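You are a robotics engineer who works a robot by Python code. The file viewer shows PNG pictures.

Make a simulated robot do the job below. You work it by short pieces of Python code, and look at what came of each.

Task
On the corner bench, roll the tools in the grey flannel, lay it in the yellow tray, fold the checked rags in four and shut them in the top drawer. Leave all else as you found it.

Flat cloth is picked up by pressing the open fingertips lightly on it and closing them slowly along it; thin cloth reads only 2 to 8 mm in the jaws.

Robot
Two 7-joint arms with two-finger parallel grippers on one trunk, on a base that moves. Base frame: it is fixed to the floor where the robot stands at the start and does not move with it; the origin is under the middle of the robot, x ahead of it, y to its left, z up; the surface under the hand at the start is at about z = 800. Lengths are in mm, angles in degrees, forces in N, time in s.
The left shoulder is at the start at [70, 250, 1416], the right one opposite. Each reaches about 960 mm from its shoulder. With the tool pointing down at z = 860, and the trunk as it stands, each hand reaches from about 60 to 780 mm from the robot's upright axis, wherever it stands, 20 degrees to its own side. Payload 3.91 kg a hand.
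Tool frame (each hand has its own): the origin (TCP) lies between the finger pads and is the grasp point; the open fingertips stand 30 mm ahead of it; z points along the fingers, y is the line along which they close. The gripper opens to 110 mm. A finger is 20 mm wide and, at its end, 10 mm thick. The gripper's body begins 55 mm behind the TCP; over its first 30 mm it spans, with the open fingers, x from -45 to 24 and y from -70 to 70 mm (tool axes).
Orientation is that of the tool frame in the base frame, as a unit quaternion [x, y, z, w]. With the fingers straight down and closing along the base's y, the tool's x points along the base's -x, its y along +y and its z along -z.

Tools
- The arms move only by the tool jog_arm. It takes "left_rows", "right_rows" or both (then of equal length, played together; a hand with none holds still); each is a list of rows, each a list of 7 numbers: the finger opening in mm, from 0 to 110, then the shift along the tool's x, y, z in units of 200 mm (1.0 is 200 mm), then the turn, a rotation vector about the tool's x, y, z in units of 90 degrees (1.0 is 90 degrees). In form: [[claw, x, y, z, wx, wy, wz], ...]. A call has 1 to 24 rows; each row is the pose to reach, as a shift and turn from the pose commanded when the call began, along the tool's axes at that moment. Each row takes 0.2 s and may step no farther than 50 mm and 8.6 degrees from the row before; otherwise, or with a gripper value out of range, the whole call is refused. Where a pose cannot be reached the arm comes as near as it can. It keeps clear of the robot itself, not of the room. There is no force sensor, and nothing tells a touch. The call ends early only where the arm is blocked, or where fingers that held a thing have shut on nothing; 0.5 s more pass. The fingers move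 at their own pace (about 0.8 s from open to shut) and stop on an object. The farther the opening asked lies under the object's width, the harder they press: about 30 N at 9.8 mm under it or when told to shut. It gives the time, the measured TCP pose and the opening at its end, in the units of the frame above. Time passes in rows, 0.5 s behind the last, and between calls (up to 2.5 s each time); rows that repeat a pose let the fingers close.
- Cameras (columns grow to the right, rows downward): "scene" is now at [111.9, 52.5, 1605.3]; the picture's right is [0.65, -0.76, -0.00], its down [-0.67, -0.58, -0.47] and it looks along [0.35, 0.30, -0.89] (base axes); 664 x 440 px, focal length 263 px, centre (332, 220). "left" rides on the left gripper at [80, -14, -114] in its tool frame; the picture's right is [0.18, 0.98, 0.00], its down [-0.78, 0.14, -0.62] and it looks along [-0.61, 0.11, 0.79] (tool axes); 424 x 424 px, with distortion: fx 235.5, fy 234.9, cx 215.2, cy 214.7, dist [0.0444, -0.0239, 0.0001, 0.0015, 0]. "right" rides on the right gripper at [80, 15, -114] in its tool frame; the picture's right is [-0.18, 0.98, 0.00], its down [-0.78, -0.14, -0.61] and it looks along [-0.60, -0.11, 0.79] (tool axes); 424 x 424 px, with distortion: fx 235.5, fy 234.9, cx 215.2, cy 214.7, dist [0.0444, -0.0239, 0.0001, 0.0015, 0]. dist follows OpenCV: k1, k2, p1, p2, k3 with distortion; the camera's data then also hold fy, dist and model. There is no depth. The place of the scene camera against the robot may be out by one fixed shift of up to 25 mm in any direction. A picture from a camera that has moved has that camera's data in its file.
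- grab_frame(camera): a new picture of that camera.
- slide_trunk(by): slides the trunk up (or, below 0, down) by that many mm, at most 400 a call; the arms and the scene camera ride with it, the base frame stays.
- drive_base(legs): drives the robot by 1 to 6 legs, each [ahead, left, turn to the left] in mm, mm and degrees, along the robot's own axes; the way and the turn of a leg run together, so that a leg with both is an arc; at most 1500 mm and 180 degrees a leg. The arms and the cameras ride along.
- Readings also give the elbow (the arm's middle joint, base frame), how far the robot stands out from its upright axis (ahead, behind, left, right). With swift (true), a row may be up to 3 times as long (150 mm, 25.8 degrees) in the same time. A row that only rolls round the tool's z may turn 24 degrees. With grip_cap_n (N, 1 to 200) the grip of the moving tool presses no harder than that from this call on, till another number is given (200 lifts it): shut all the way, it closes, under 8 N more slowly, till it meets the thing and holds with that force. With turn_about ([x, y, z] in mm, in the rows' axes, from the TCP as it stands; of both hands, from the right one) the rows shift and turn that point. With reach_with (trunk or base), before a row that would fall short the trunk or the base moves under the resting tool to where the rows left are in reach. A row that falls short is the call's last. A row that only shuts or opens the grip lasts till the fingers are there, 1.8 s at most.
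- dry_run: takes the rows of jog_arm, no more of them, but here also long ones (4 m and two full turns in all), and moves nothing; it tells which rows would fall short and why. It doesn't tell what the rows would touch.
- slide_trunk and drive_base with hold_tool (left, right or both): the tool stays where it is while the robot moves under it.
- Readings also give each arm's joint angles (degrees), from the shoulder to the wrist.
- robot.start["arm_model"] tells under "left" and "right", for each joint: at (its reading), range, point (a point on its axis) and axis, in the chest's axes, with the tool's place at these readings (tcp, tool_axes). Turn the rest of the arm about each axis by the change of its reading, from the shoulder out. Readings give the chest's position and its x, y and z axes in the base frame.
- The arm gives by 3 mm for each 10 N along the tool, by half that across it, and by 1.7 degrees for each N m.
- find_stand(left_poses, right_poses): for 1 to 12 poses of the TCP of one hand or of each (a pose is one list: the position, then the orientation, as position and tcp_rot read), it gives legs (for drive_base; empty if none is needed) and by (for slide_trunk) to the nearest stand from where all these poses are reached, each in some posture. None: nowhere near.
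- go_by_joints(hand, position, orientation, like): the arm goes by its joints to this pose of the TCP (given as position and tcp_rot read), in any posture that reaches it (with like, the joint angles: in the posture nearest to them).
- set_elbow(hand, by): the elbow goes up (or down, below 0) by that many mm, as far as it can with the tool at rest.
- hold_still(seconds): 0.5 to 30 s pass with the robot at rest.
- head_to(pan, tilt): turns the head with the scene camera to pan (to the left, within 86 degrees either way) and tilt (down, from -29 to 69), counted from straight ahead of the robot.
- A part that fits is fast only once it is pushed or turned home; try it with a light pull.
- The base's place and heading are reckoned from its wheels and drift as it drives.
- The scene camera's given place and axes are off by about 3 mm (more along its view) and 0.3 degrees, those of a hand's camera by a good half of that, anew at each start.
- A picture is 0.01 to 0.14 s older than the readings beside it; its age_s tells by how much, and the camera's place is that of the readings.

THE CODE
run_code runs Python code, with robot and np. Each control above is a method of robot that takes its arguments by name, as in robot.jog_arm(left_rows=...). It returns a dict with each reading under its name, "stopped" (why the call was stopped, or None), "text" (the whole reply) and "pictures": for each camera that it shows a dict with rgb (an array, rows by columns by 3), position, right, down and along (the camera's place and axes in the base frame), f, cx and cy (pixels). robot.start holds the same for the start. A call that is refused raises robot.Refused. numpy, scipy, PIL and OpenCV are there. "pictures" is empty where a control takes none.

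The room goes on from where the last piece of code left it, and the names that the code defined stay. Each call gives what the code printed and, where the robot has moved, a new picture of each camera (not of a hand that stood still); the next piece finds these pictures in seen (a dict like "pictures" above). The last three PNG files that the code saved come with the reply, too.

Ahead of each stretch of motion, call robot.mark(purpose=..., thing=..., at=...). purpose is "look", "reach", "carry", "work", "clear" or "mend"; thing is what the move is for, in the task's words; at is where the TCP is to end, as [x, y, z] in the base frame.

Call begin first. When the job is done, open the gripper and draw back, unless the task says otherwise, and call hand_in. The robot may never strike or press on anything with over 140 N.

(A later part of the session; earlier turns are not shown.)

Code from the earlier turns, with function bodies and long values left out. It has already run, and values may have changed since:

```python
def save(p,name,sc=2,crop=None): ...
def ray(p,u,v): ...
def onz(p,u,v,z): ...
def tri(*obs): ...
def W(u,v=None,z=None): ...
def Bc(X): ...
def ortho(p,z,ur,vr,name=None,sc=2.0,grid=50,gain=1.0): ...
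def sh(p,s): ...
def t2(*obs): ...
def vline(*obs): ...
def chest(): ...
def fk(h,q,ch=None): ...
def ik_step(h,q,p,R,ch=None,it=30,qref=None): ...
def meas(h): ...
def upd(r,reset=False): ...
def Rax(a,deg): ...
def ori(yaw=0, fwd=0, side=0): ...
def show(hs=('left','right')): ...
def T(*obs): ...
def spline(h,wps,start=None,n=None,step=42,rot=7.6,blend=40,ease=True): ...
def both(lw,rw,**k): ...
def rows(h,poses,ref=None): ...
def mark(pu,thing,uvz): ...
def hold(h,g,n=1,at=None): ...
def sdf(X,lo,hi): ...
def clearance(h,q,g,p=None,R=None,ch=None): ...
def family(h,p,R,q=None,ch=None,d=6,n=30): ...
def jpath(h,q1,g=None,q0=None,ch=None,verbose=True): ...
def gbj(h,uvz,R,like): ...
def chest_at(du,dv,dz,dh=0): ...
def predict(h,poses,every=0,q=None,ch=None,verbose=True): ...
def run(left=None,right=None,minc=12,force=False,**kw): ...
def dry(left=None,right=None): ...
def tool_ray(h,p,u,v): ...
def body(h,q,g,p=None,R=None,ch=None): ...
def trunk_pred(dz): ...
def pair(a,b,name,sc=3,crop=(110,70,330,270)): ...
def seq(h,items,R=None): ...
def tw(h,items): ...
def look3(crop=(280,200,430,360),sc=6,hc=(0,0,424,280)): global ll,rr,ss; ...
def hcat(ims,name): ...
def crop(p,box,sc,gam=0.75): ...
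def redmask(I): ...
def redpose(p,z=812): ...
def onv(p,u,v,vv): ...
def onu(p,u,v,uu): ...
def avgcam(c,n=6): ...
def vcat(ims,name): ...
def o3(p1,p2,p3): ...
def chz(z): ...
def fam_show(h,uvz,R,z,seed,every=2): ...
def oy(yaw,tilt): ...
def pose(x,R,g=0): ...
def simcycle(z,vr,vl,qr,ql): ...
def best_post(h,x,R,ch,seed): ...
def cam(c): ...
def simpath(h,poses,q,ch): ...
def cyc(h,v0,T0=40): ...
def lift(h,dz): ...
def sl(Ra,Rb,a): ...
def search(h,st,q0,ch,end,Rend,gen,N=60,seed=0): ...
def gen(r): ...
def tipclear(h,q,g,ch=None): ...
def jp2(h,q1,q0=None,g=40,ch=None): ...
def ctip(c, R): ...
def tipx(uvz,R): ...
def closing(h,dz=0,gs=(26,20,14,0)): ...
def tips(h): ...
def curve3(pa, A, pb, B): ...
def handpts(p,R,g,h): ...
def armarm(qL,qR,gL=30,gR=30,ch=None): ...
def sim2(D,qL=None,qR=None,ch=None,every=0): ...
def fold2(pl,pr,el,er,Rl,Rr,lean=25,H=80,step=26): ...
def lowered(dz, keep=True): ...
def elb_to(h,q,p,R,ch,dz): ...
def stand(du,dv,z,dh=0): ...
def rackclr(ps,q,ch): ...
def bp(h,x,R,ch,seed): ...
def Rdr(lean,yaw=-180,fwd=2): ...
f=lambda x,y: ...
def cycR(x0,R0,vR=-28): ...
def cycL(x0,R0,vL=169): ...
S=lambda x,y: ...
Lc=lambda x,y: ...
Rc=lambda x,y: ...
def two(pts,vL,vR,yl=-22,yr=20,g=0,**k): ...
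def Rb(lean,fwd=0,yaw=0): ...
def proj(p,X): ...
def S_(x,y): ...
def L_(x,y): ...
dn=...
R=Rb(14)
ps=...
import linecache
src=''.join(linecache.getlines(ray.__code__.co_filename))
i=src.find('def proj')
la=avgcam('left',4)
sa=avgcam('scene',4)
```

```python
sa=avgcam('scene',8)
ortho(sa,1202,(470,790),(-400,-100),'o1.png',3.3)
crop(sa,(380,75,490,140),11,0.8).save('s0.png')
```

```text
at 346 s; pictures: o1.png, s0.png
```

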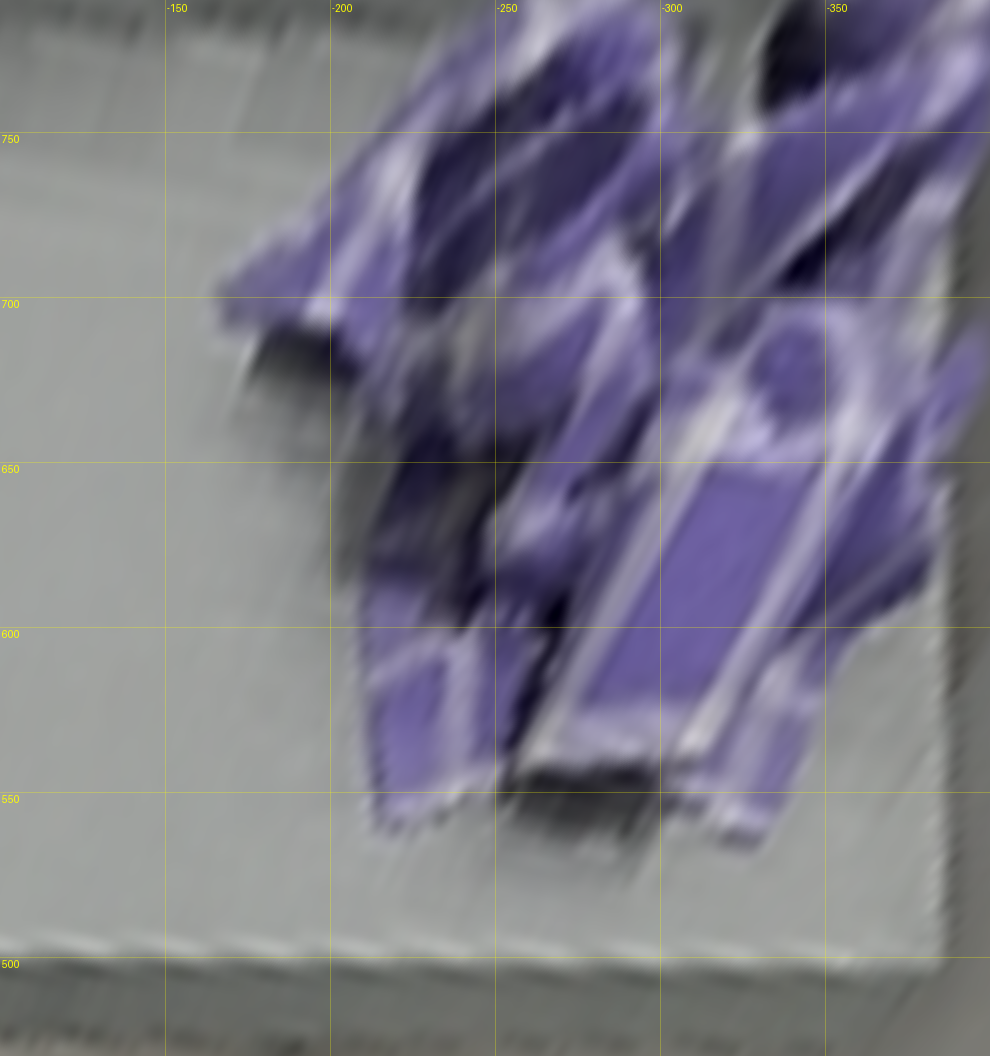

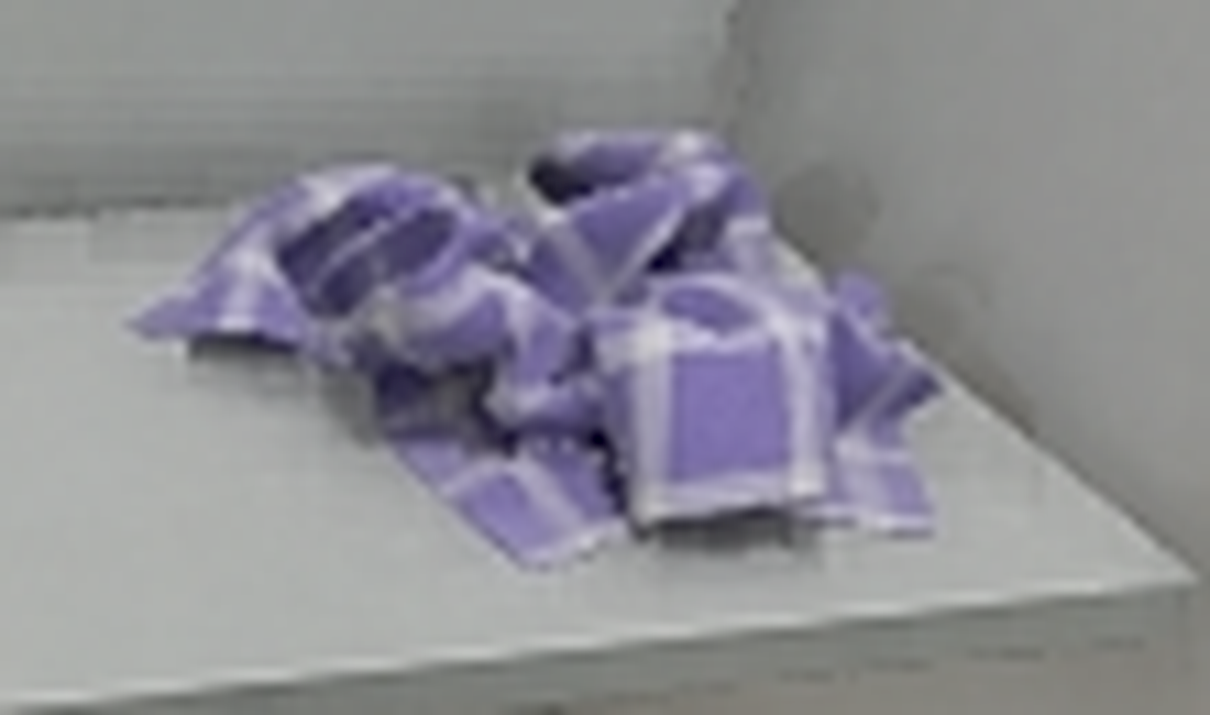

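```python
Lw=[((285,460,950),Rb(-6),32),((330,320,1130),oy(-12,12),32),((440,200,1262),oy(-25,22),32)]
Rw=[((390,-140,1205),oy(14,27),32),((455,-195,1262),oy(12,22),32),((530,-226,1255),oy(8,20),32)]
D=both(tw('left',Lw),tw('right',Rw))
qL,qR=sim2(D)
predict('right',D['right'],every=3)
# later: drag and the right corner
D2=dict(right=spline('right',tw('right',[((552,-230,1200),oy(8,20),32),((548,-200,1212),oy(8,20),0),((540,20,1208),oy(25,20),0)]),start=D['right'][-1]))
qL2,qR2=sim2(D2,qL,qR)
for vv in (-250,-290,-315):
    D3=dict(right=spline('right',tw('right',[((535,0,1250),oy(25,20),32),((535,vv,1250),oy(5,20),32),((548,vv,1200),oy(5,20),32)]),start=D2['right'][-1]))
    predict('right',D3['right'],q=qR2)
```

```text
15 rows; arm-arm (324.9, 'body', 'box', 14) | L [(10, 6), (60.1, 'upper', 'rack', 9), 0] [  78.   31.  -58.  101.   66. -103.   49.] | R [(15, 6), (11.5, 'upper', 'wallR', 7), 0] [ 82.  19. -46.  48.  56. -94.  -5.]
  right 2 tcp [ 359.9 -132.9 1017.8] elb [ -57.1 -300.1 1125.8] q [ 43.  36. -47.  96.  49. -77.  11.] (21.9, 'upper', 'wallR')
  right 5 tcp [ 368.2 -138.  1122.3] elb [ -28.5 -310.3 1163.2] q [ 51.  36. -44.  99.  54. -87.  13.] (11.7, 'upper', 'wallR')
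  right 8 tcp [ 380.8 -146.7 1223.5] elb [   7.3 -311.2 1208.7] q [ 61.  35. -41.  97.  59. -95.  13.] (10.8, 'upper', 'wallR')
  right 11 tcp [ 443.8 -194.1 1282.4] elb [  61.2 -288.2 1271.9] q [  73.   29.  -43.   76.   60. -100.    5.] (33.8, 'upper', 'wallR')
  right 14 tcp [ 519.8 -227.4 1283.2] elb [ 109.7 -239.1 1322.7] q [ 82.  20. -46.  49.  56. -94.  -5.] (82.9, 'upper', 'wallR')
 pred right 15 rows; worst (9.8, 'upper', 'wallR', 7) ikerr 0 jmargin (15, 6) j2min 20 elb v -312..-239 end elb [ 109.7 -239.1 1322.7] q [ 82.  20. -46.  49.  56. -94.  -5.]
9 rows; arm-arm (104.4, 'body', 'box', 8) | L [(1000000000.0, 0), (1000000000.0,), 0] [  78.   31.  -58.  101.   66. -103.   49.] | R [(20, 2), (69.4, 'body', 'shelf', 1), 0] [ 77.   5. -50.  56.  56. -92.  -0.]
 pred right 10 rows; worst (64.7, 'body', 'shelf', 9) ikerr 0 jmargin (19, 6) j2min 6 elb v -236..-149 end elb [ 114.  -229.4 1309. ] q [ 80.  18. -46.  41.  54. -88.  -7.]
 pred right 11 rows; worst (32.7, 'wrist', 'wallR', 9) ikerr 0 jmargin (19, 6) j2min 6 elb v -240..-149 end elb [ 115.2 -230.7 1324.2] q [ 83.  18. -46.  34.  55. -86. -13.]
 pred right 11 rows; worst (7.7, 'wrist', 'wallR', 9) ikerr 0 jmargin (19, 6) j2min 6 elb v -240..-150 end elb [ 119.  -226.4 1338.9] q [ 85.  18. -46.  27.  55. -84. -18.]
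at 346 s; pictures: none, as the robot has not moved
```

```python
Rw=[((390,-100,1210),oy(14,27),32),((460,-170,1262),oy(13,24),32),((532,-226,1252),oy(8,20),32)]
D=both(tw('left',Lw),tw('right',Rw))
qL,qR=sim2(D)
mark('reach','purple checked rag',(522,-227,1280))
r=run(**D)
ra=avgcam('right',4)
ortho(ra,1200,(490,680),(-390,-150),'o1.png',5)
crop(ra,(0,0,424,280),3).save('c.png')
```

```text
15 rows; arm-arm (324.1, 'body', 'box', 12) | L [(10, 6), (60.1, 'upper', 'rack', 9), 0] [  78.   31.  -58.  101.   66. -103.   49.] | R [(16, 6), (24.0, 'upper', 'wallR', 5), 0] [ 82.  19. -46.  47.  56. -94.  -5.]
 pred left 15 rows; worst (60.1, 'upper', 'rack', 9) ikerr 0 jmargin (10, 6) j2min 31 elb v 556..790 end elb [ 290.   556.  1300.9] q [  78.   31.  -58.  101.   66. -104.   49.]
 pred right 15 rows; worst (22.2, 'upper', 'wallR', 5) ikerr 0 jmargin (16, 6) j2min 19 elb v -300..-237 end elb [ 111.  -236.9 1321.5] q [ 82.  19. -46.  48.  56. -94.  -5.]
dry: every row is in reach
left tcp [ 429.6  204.5 1289.4] err [-0.2 -0.3 -0.4] w 32.3 elb [ 290.1  565.  1312.2] q [  80.3   32.6  -60.6  101.9   67.6 -101.8   50.5]
right tcp [ 520.8 -228.3 1280.3] err [-1.  -0.8  0.1] w 32.0 elb [ 108.9 -236.9 1316.9] q [ 81.4  19.6 -44.2  49.8  54.6 -94.9  -4.6]
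chest [-220.8  237.  1360.1] t 350.3 stopped None
at 350 s; pictures: scene, right, left, o1.png, c.png
```

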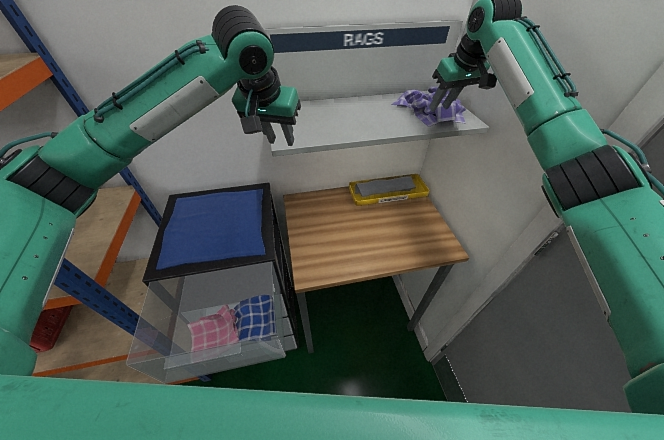

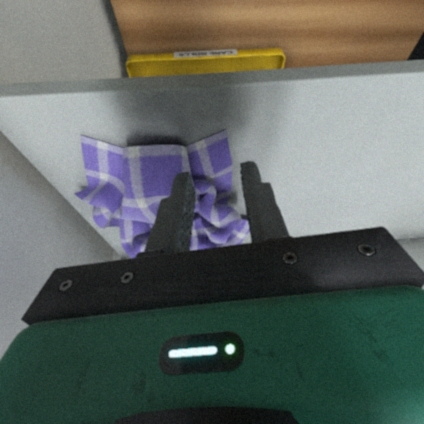

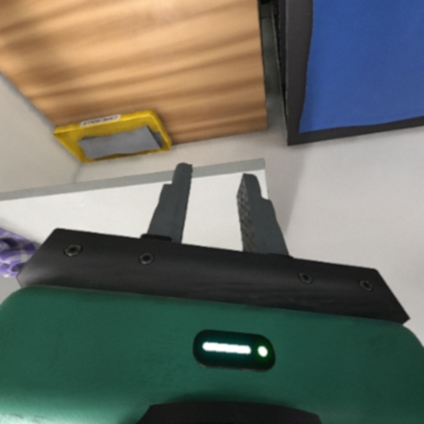

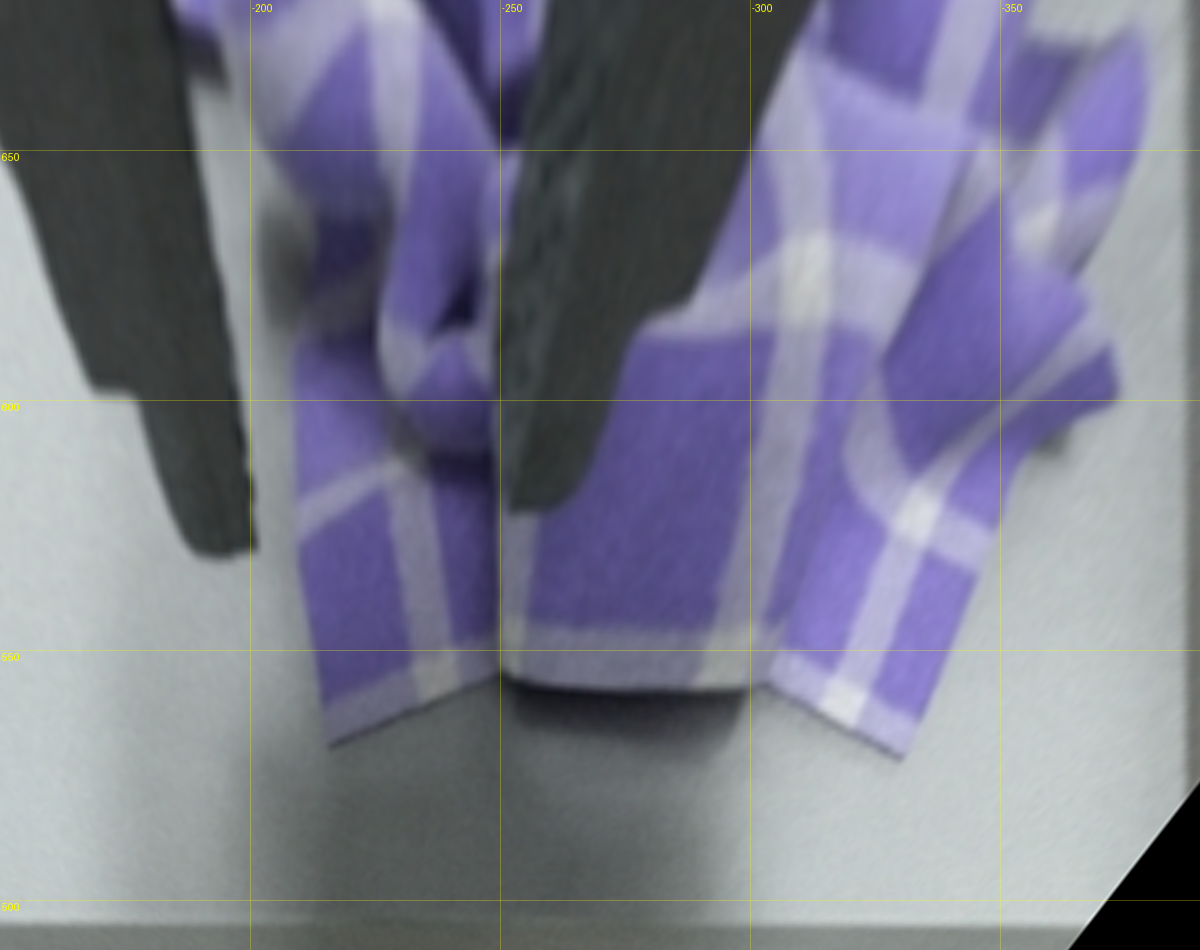

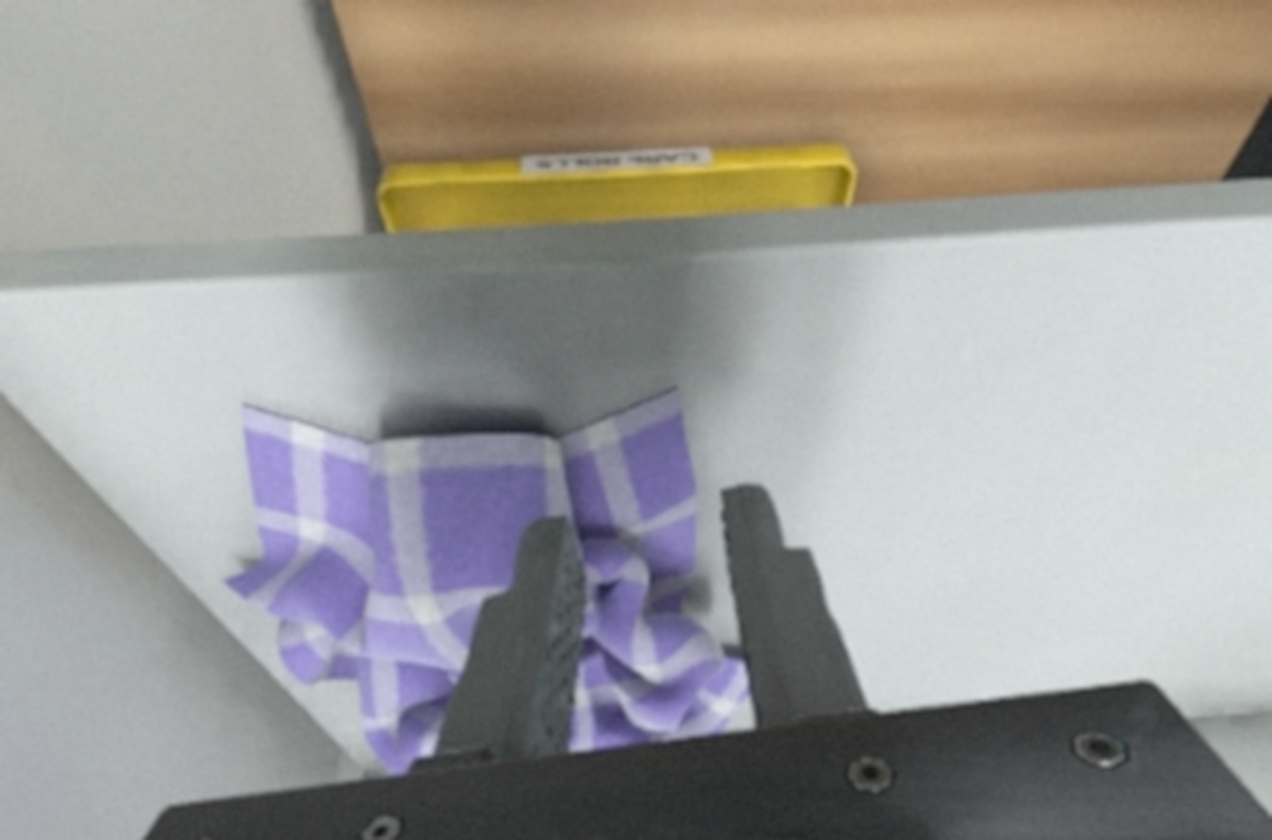

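```python
R=oy(8,18)
c0=(553,-231,1196.5)
p1=spline('right',tw('right',[(ctip((548,-230,1215),R),R,12),(ctip(c0,R),R,12)]),step=18)
R2=oy(10,18)
p2=spline('right',tw('right',[(ctip((550,-100,1196.5),R),R,12),(ctip((548,20,1196.5),R2),R2,12)]),start=p1[-1],step=25)
sim2(dict(right=p1+p2))
mark('reach','purple checked rag',(540,-232,1228))
r=run(right=p1)
ra=avgcam('right',3); crop(ra,(0,40,424,280),3).save('c.png')
```

```text
17 rows; arm-arm (98.0, 'body', 'box', 16) | L [(1000000000.0, 0), (1000000000.0,), 0] [  80.   33.  -61.  102.   68. -102.   50.] | R [(15, 2), (66.0, 'body', 'shelf', 4), 0] [ 78.   0. -50.  50.  49. -93.  12.]
 pred right 5 rows; worst (66.0, 'body', 'shelf', 4) ikerr 0 jmargin (21, 6) j2min 14 elb v -234..-204 end elb [ 133.  -203.8 1323.3] q [ 83.  14. -46.  34.  53. -88. -11.]
dry: every row is in reach
right tcp [ 553.  -231.3 1230.6] err [-0.2 -0.3  2.5] w 12.2 elb [ 131.1 -200.7 1326.2] q [ 82.8  13.5 -45.3  33.9  52.8 -88.2 -11.4]
chest [-221.2  237.5 1360.2] t 351.7 stopped None
at 352 s; pictures: scene, right, c.png
```

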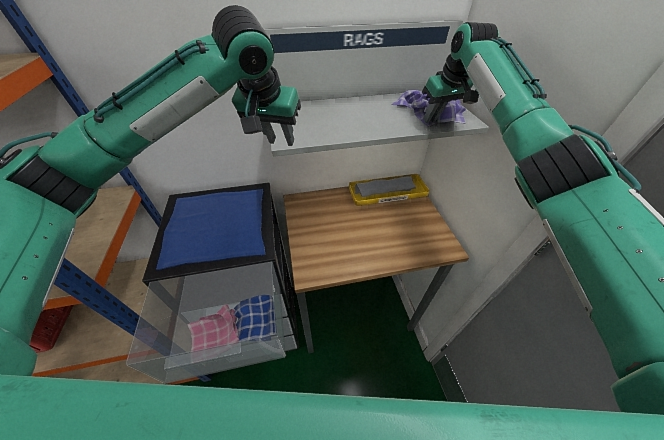

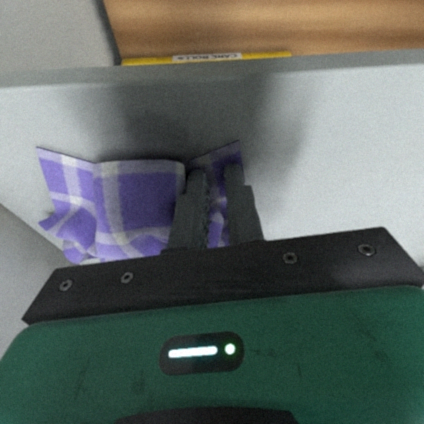

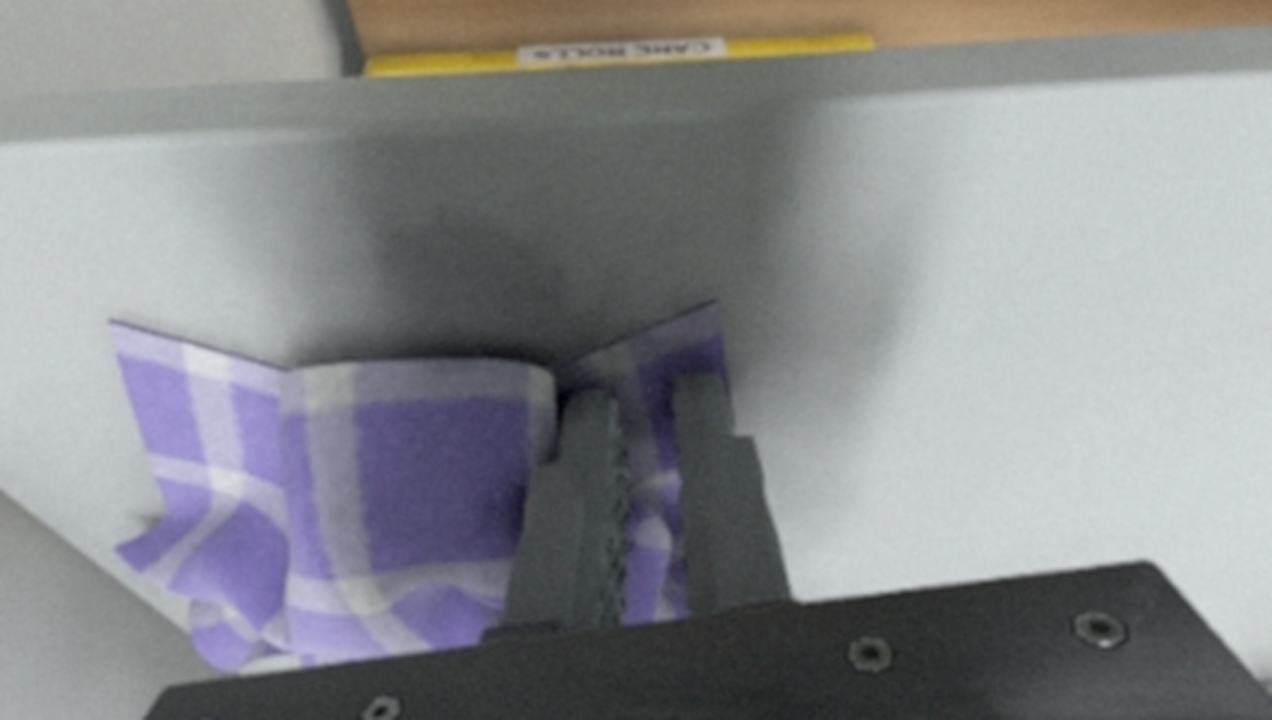

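```python
mark('work','purple checked rag',(550,-70,1228))
p2=spline('right',tw('right',[(ctip((548,-70,1196.8),R),R,12)]),step=25)
r=run(right=p2)
ra=avgcam('right',3); crop(ra,(0,40,424,280),3).save('c.png'); sa=avgcam('scene',4); crop(sa,(330,70,490,150),8,0.8).save('s0.png')
```

```text
pred right 8 rows; worst (66.0, 'body', 'shelf', 0) ikerr 0 jmargin (22, 6) j2min 7 elb v -202..-161 end elb [ 146.  -161.3 1289.1] q [ 78.   7. -48.  51.  50. -93.   8.]
dry: every row is in reach
right tcp [ 547.5  -70.2 1230.5] err [-0.8 -0.3  2.1] w 12.2 elb [ 143.7 -162.5 1291.9] q [ 78.1   7.8 -48.5  51.2  50.7 -93.    8. ]
chest [-221.2  237.9 1361.1] t 353.7 stopped None
at 354 s; pictures: scene, right, c.png, s0.png
```

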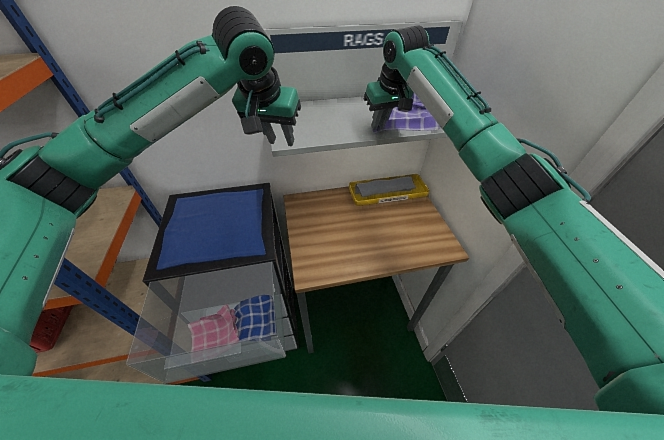

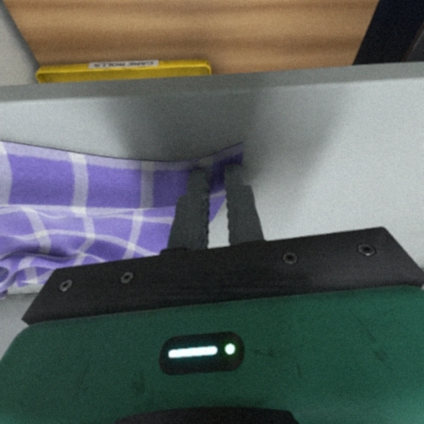

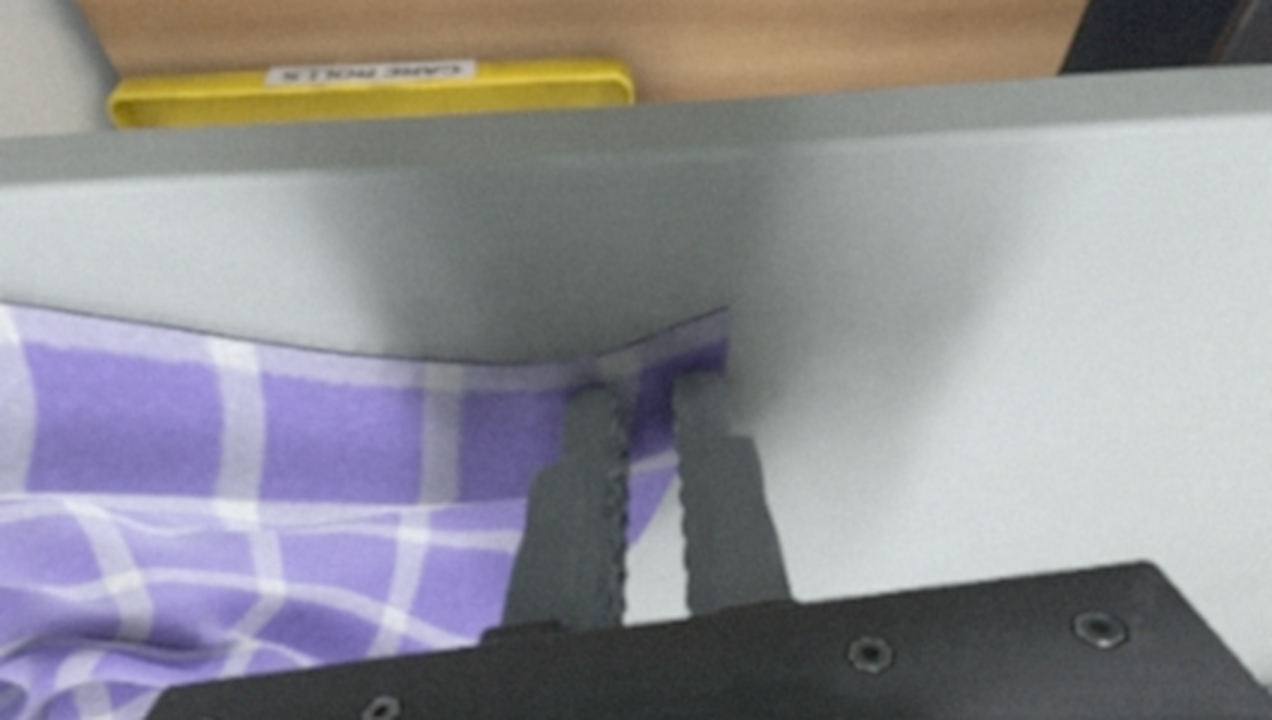

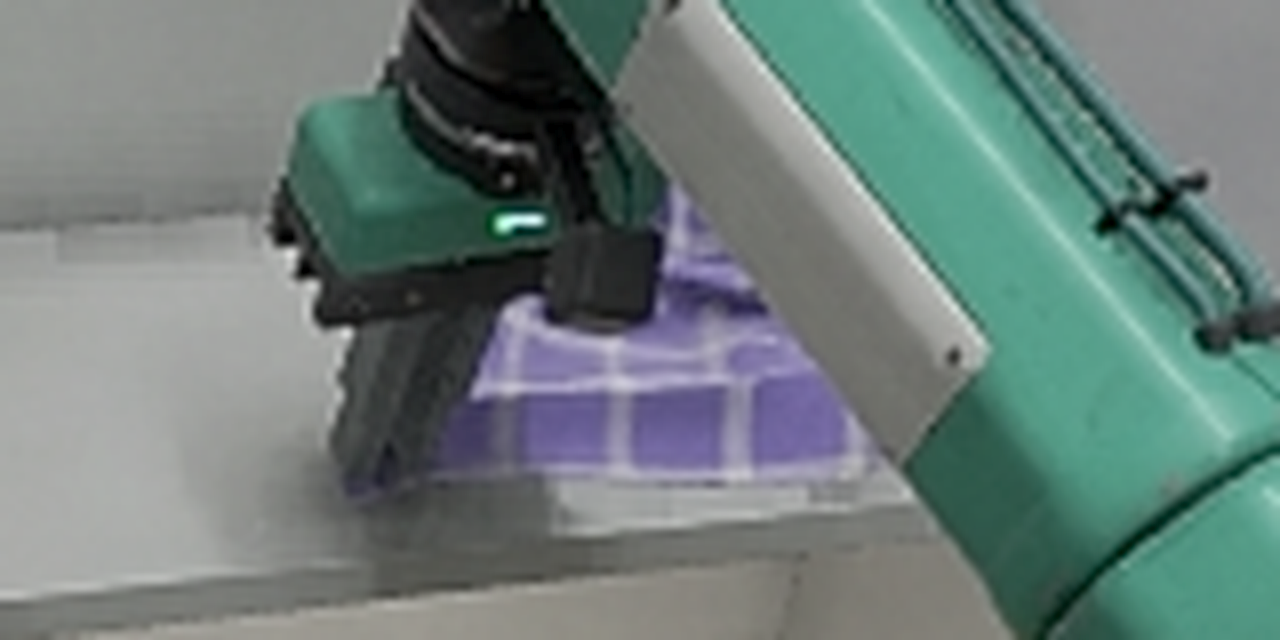

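```python
mark('work','purple checked rag',(560,-5,1228))
p2=spline('right',tw('right',[(ctip((560,-5,1196.8),R),R,12)]),step=25)
p3=spline('right',tw('right',[((562,-8,1235),R,16),((530,-60,1255),oy(10,20),28),((520,-235,1252),oy(10,20),32)]),start=p2[-1])
nL=len(p2)+len(p3)
pl=spline('left',tw('left',[((470,100,1262),oy(-30,22),32),((535,-12,1255),oy(-32,21),32)]),n=len(p3))
D=dict(left=hold('left',32,len(p2))+pl,right=p2+p3)
sim2(D)
```

```text
12 rows; arm-arm (81.7, 'body', 'box', 6) | L [(14, 6), (114.8, 'upper', 'rack', 0), 0] [ 88.   0. -66.  51.  63. -89.  29.] | R [(15, 2), (66.3, 'body', 'shelf', 0), 0] [ 81.  21. -44.  51.  56. -95.  -7.]
at 354 s; pictures: none, as the robot has not moved
```

```python
r=run(right=p2)
mark('reach','purple checked rag',(510,-236,1280))
r=run(left=pl,right=p3)
ra=avgcam('right',3); la=avgcam('left',3); sa=avgcam('scene',4)
a=ortho(la,1203,(470,650),(-130,70),None,3.5); b=ortho(ra,1200,(470,650),(-350,-150),None,3.5); hcat([a,b],'o1.png')
crop(sa,(330,70,490,150),8,0.8).save('s0.png')
```

```text
pred right 4 rows; worst (66.3, 'body', 'shelf', 0) ikerr 0 jmargin (22, 6) j2min 1 elb v -155..-119 end elb [ 160.6 -119.2 1300. ] q [ 80.   1. -50.  47.  49. -92.  11.]
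dry: every row is in reach
right tcp [ 559.4   -5.  1230.7] err [-0.8 -0.1  2.3] w 12.2 elb [ 158.5 -117.5 1299.9] q [ 79.3   1.2 -49.3  47.2  48.7 -92.1  11.3]
chest [-221.   238.1 1361.1] t 355.1 stopped None
 pred left 8 rows; worst (118.8, 'body', 'shelf', 7) ikerr 0 jmargin (14, 6) j2min 0 elb v 339..545 end elb [ 289.4  338.5 1359.2] q [ 89.   0. -66.  51.  63. -89.  30.]
 pred right 8 rows; worst (72.4, 'upper', 'wallR', 7) ikerr 0 jmargin (16, 6) j2min 2 elb v -250..-123 end elb [ 103.  -249.6 1310.5] q [ 80.  21. -43.  52.  55. -96.  -7.]
dry: every row is in reach
left tcp [ 524.6   -8.9 1282.2] err [-1.2 -2.6 -0.8] w 32.3 elb [ 288.4  341.3 1358.2] q [ 88.3   0.3 -66.   52.2  62.2 -89.4  30.4]
right tcp [ 508.9 -238.9 1280.6] err [-1.  -2.1  0.4] w 31.0 elb [ 100.5 -248.6 1310.8] q [ 80.1  21.6 -42.9  52.7  55.6 -96.1  -6.5]
chest [-220.6  235.4 1361.1] t 357.7 stopped None
at 358 s; pictures: scene, right, left, o1.png, s0.png
```

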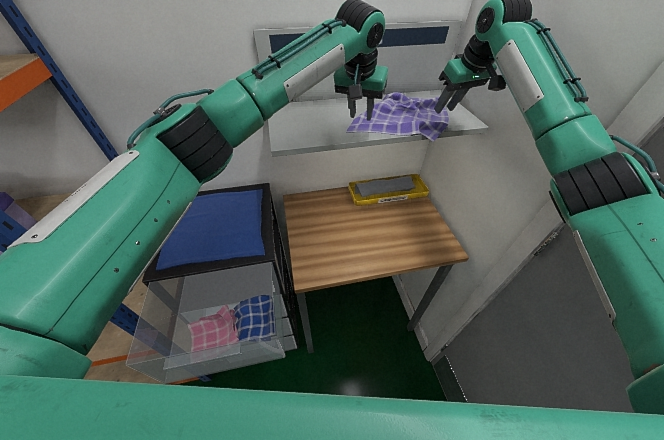

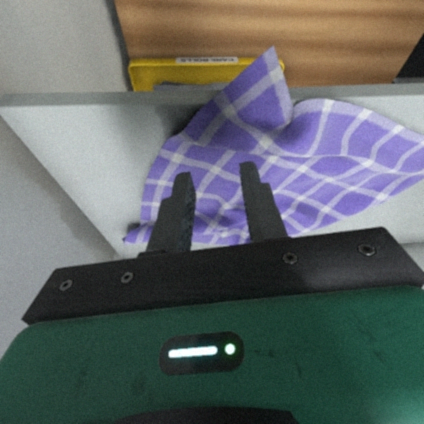

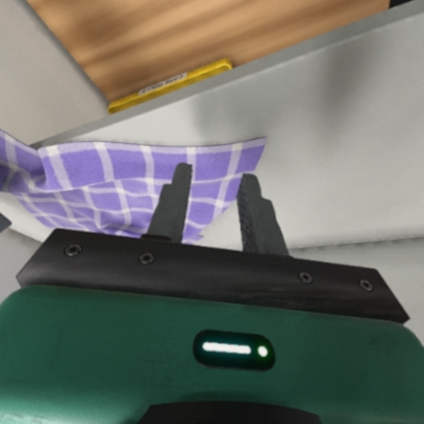

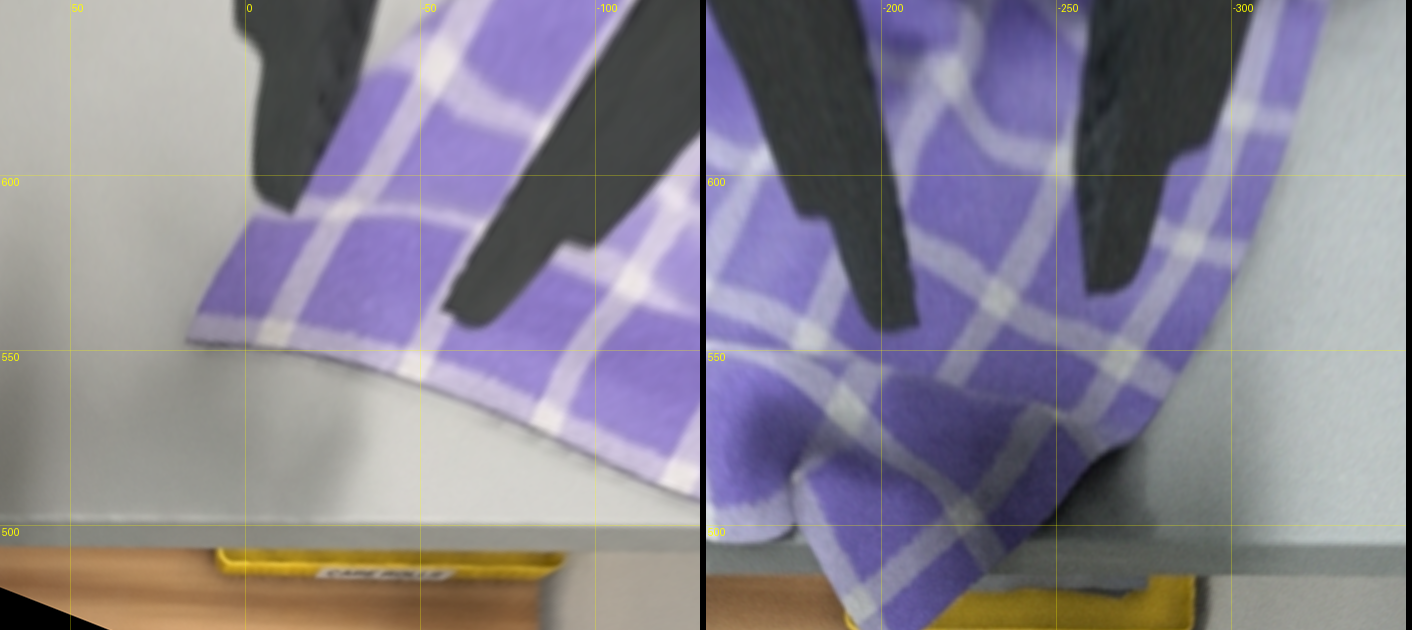

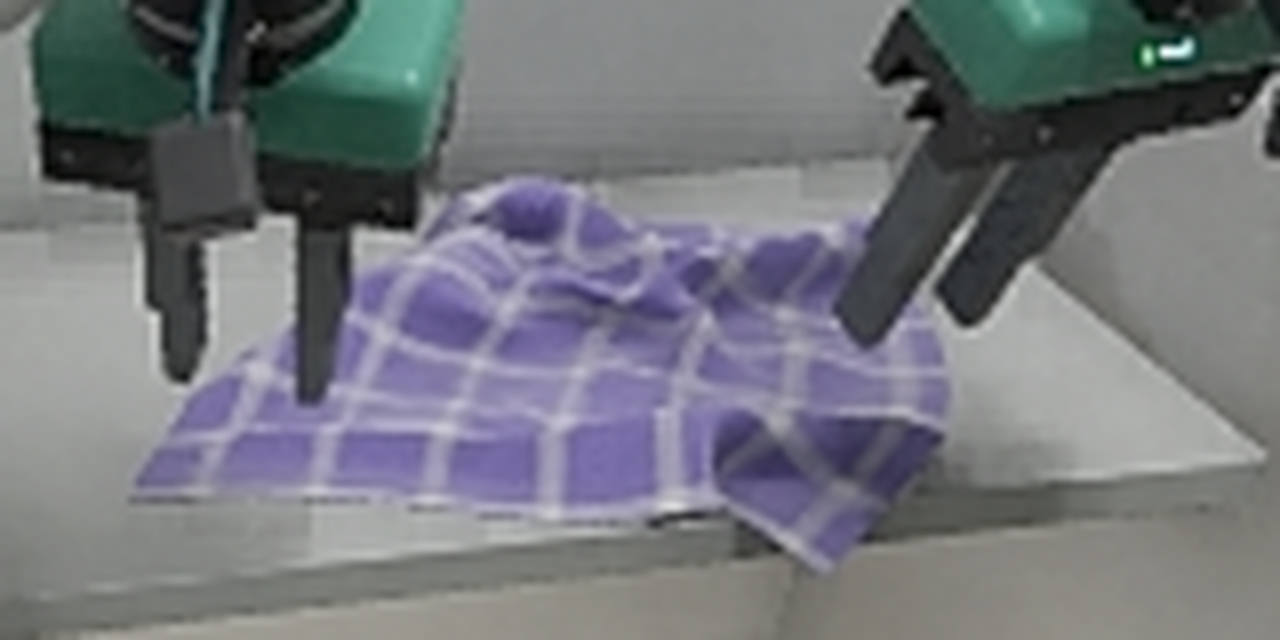

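```python
crop(ra,(150,30,330,170),7).save('c.png'); crop(la,(0,100,120,220),8).save('c2.png')
def S_(x,y): return (330+x/8-.5,70+y/8-.5)
for n,s_,r_ in (('tip',(830,572),(274,46)),('x(1,0)',(800,548),(273,69)),('x(1,1)',(845,490),(221,101))):
    print(n,T((sa,*S_(*s_)),(ra,*r_)))
```

```text
tip (array([ 462.3, -197.7, 1199.5]), [1.4, 1.4])
x(1,0) (array([ 476.5, -194.6, 1199.7]), [2.7, 2.7])
x(1,1) (array([ 500.1, -225.9, 1201.7]), [6.8, 6.8])
at 358 s; pictures: c.png, c2.png
```

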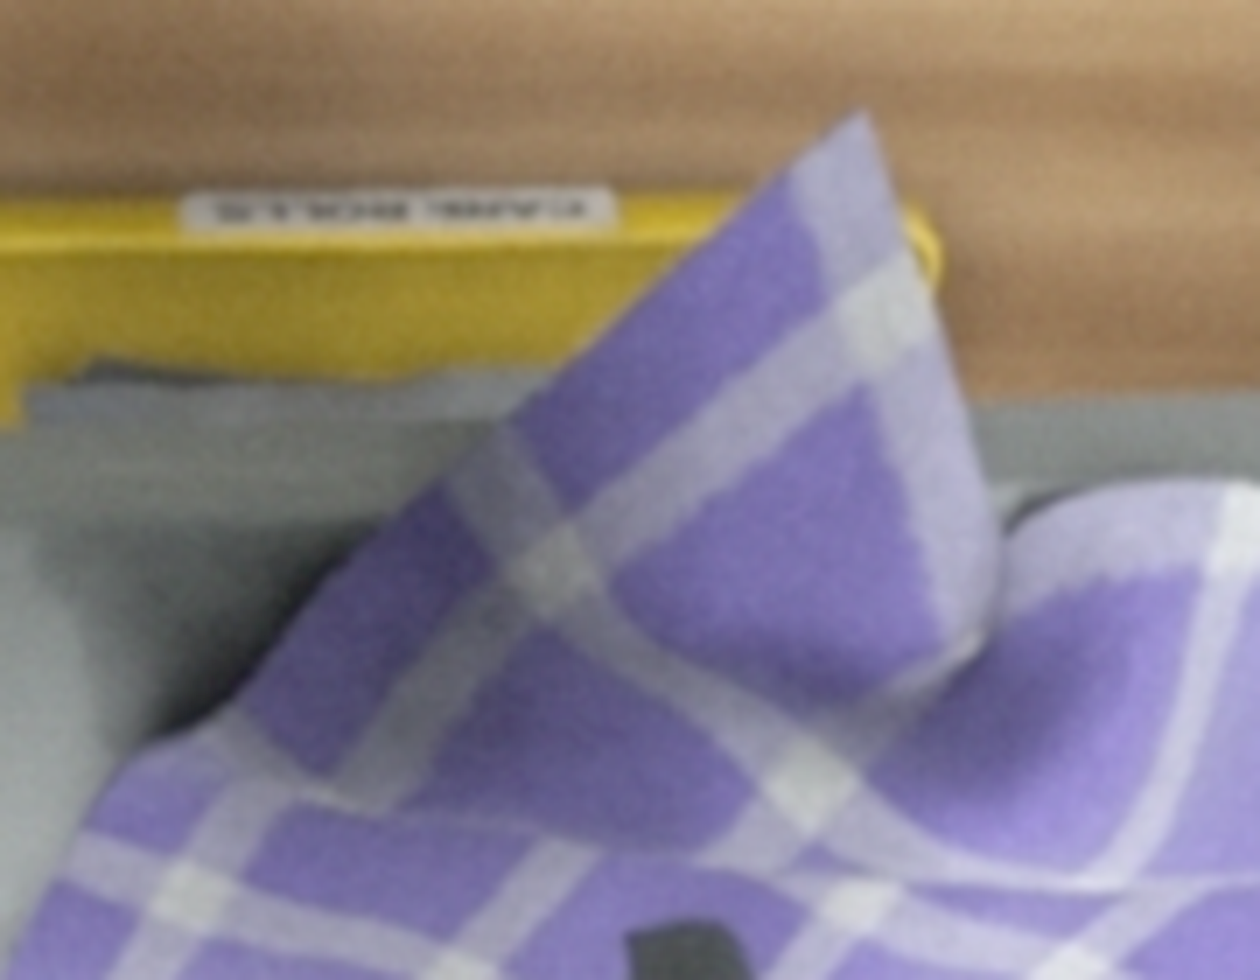

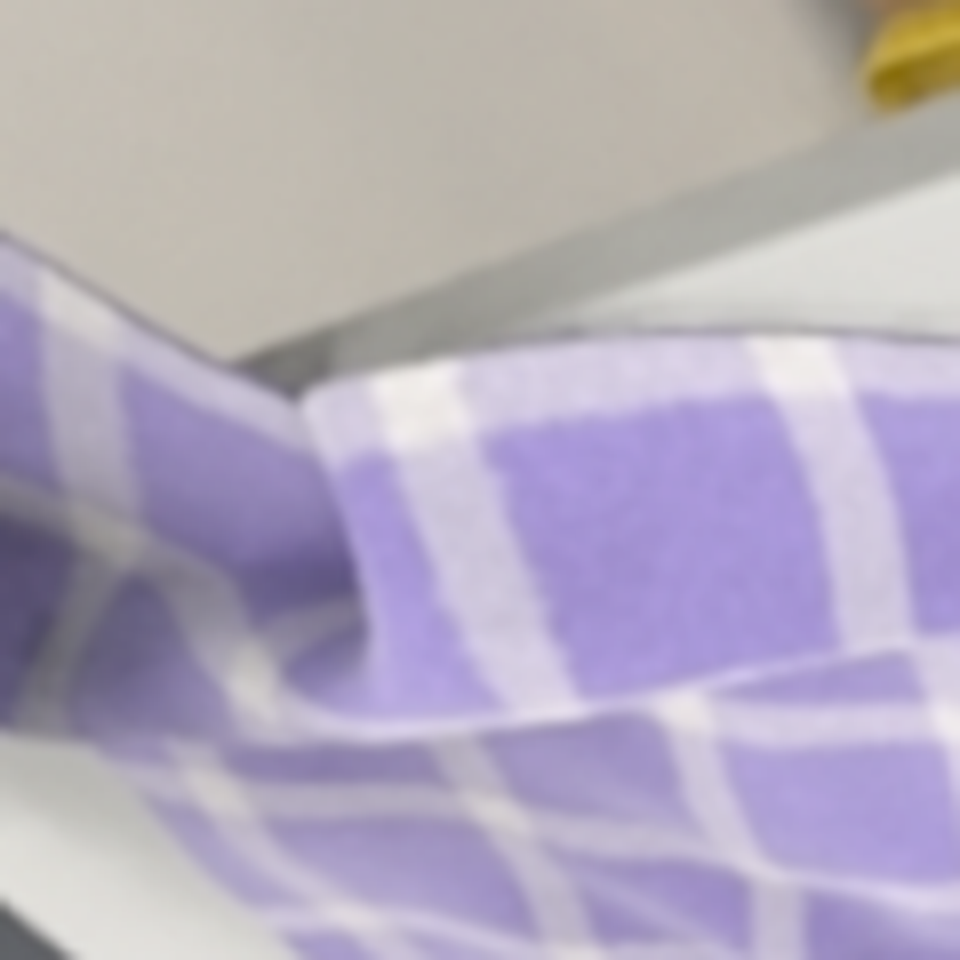

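```python
ortho(ra,1200,(440,560),(-290,-140),'o1.png',7,grid=10)
RL=oy(-26,20); RR=oy(-4,16)
cL=(565,-13,1200.5)
Lw=[(ctip((560,-12,1220),RL),RL,32),(ctip(cL,RL),RL,32)]
Rw=[((476,-208,1232),RR,62),((479.5,-207,1188),RR,62)]
D=both(tw('left',Lw),tw('right',Rw),step=20)
sim2(D); predict('right',D['right']); predict('left',D['left'])
```

```text
6 rows; arm-arm (94.4, 'box', 'body', 2) | L [(10, 2), (68.6, 'body', 'shelf', 5), 0] [ 87.  -5. -67.  36.  60. -83.  28.] | R [(13, 6), (60.6, 'upper', 'wallR', 3), 0] [  71.   24.  -44.   66.   51. -100.   15.]
 pred right 6 rows; worst (57.8, 'upper', 'wallR', 3) ikerr 0 jmargin (12, 6) j2min 22 elb v -264..-256 end elb [  80.8 -263.7 1253.1] q [  71.   24.  -44.   67.   51. -100.   16.]
 pred left 6 rows; worst (68.6, 'body', 'shelf', 5) ikerr 0 jmargin (18, 2) j2min -5 elb v 302..334 end elb [ 277.3  302.2 1348.7] q [ 87.  -5. -67.  38.  60. -84.  29.]
at 358 s; pictures: o1.png
```

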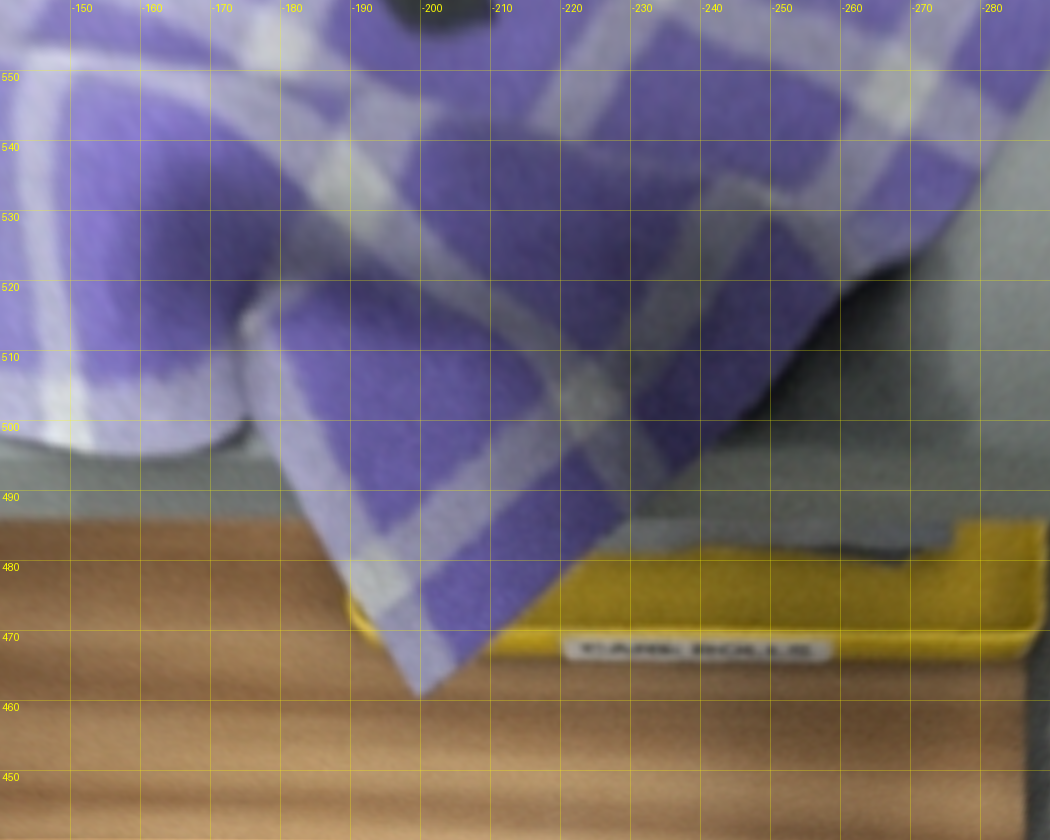

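```python
RL=oy(-28,20); RR=oy(0,16)
Lw=[(ctip((560,-12,1220),RL),RL,32),(ctip(cL,RL),RL,32)]
Rw=[((474,-208,1230),RR,62),((480,-206,1186),RR,62)]
D=both(tw('left',Lw),tw('right',Rw),step=20)
sim2(D)
mark('reach','purple checked rag',(472,-206,1215))
r=run(force=True,**D)
look3((330,70,490,160),8,(0,40,424,280))
```

```text
7 rows; arm-arm (95.0, 'box', 'body', 2) | L [(10, 2), (68.6, 'body', 'shelf', 6), 0] [ 87.  -5. -67.  36.  61. -83.  26.] | R [(13, 6), (58.7, 'upper', 'wallR', 4), 0] [ 71.  24. -44.  66.  52. -99.  11.]
 pred left 7 rows; worst (68.6, 'body', 'shelf', 6) ikerr 0 jmargin (18, 2) j2min -5 elb v 304..335 end elb [ 277.9  303.8 1348.2] q [ 87.  -5. -67.  38.  61. -83.  27.]
 pred right 7 rows; worst (55.9, 'upper', 'wallR', 4) ikerr 0 jmargin (13, 6) j2min 22 elb v -266..-256 end elb [  80.  -264.5 1252.7] q [ 71.  24. -44.  67.  53. -99.  11.]
dry: every row is in reach
left tcp [ 562.7  -14.5 1235.4] err [-1.6 -1.9  3.3] w 29.4 elb [ 274.5  306.3 1349. ] q [ 87.2  -5.1 -66.7  37.5  60.  -83.5  26.5]
right tcp [ 470.3 -206.2 1216.1] err [-1.4 -0.2  1.3] w 62.1 elb [  76.1 -263.6 1256.9] q [ 71.5  24.9 -45.   67.3  53.7 -98.8  12.1]
chest [-221.7  235.7 1359.9] t 360.6 stopped None
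at 361 s; pictures: scene, right, left, p.png, s0.png
```

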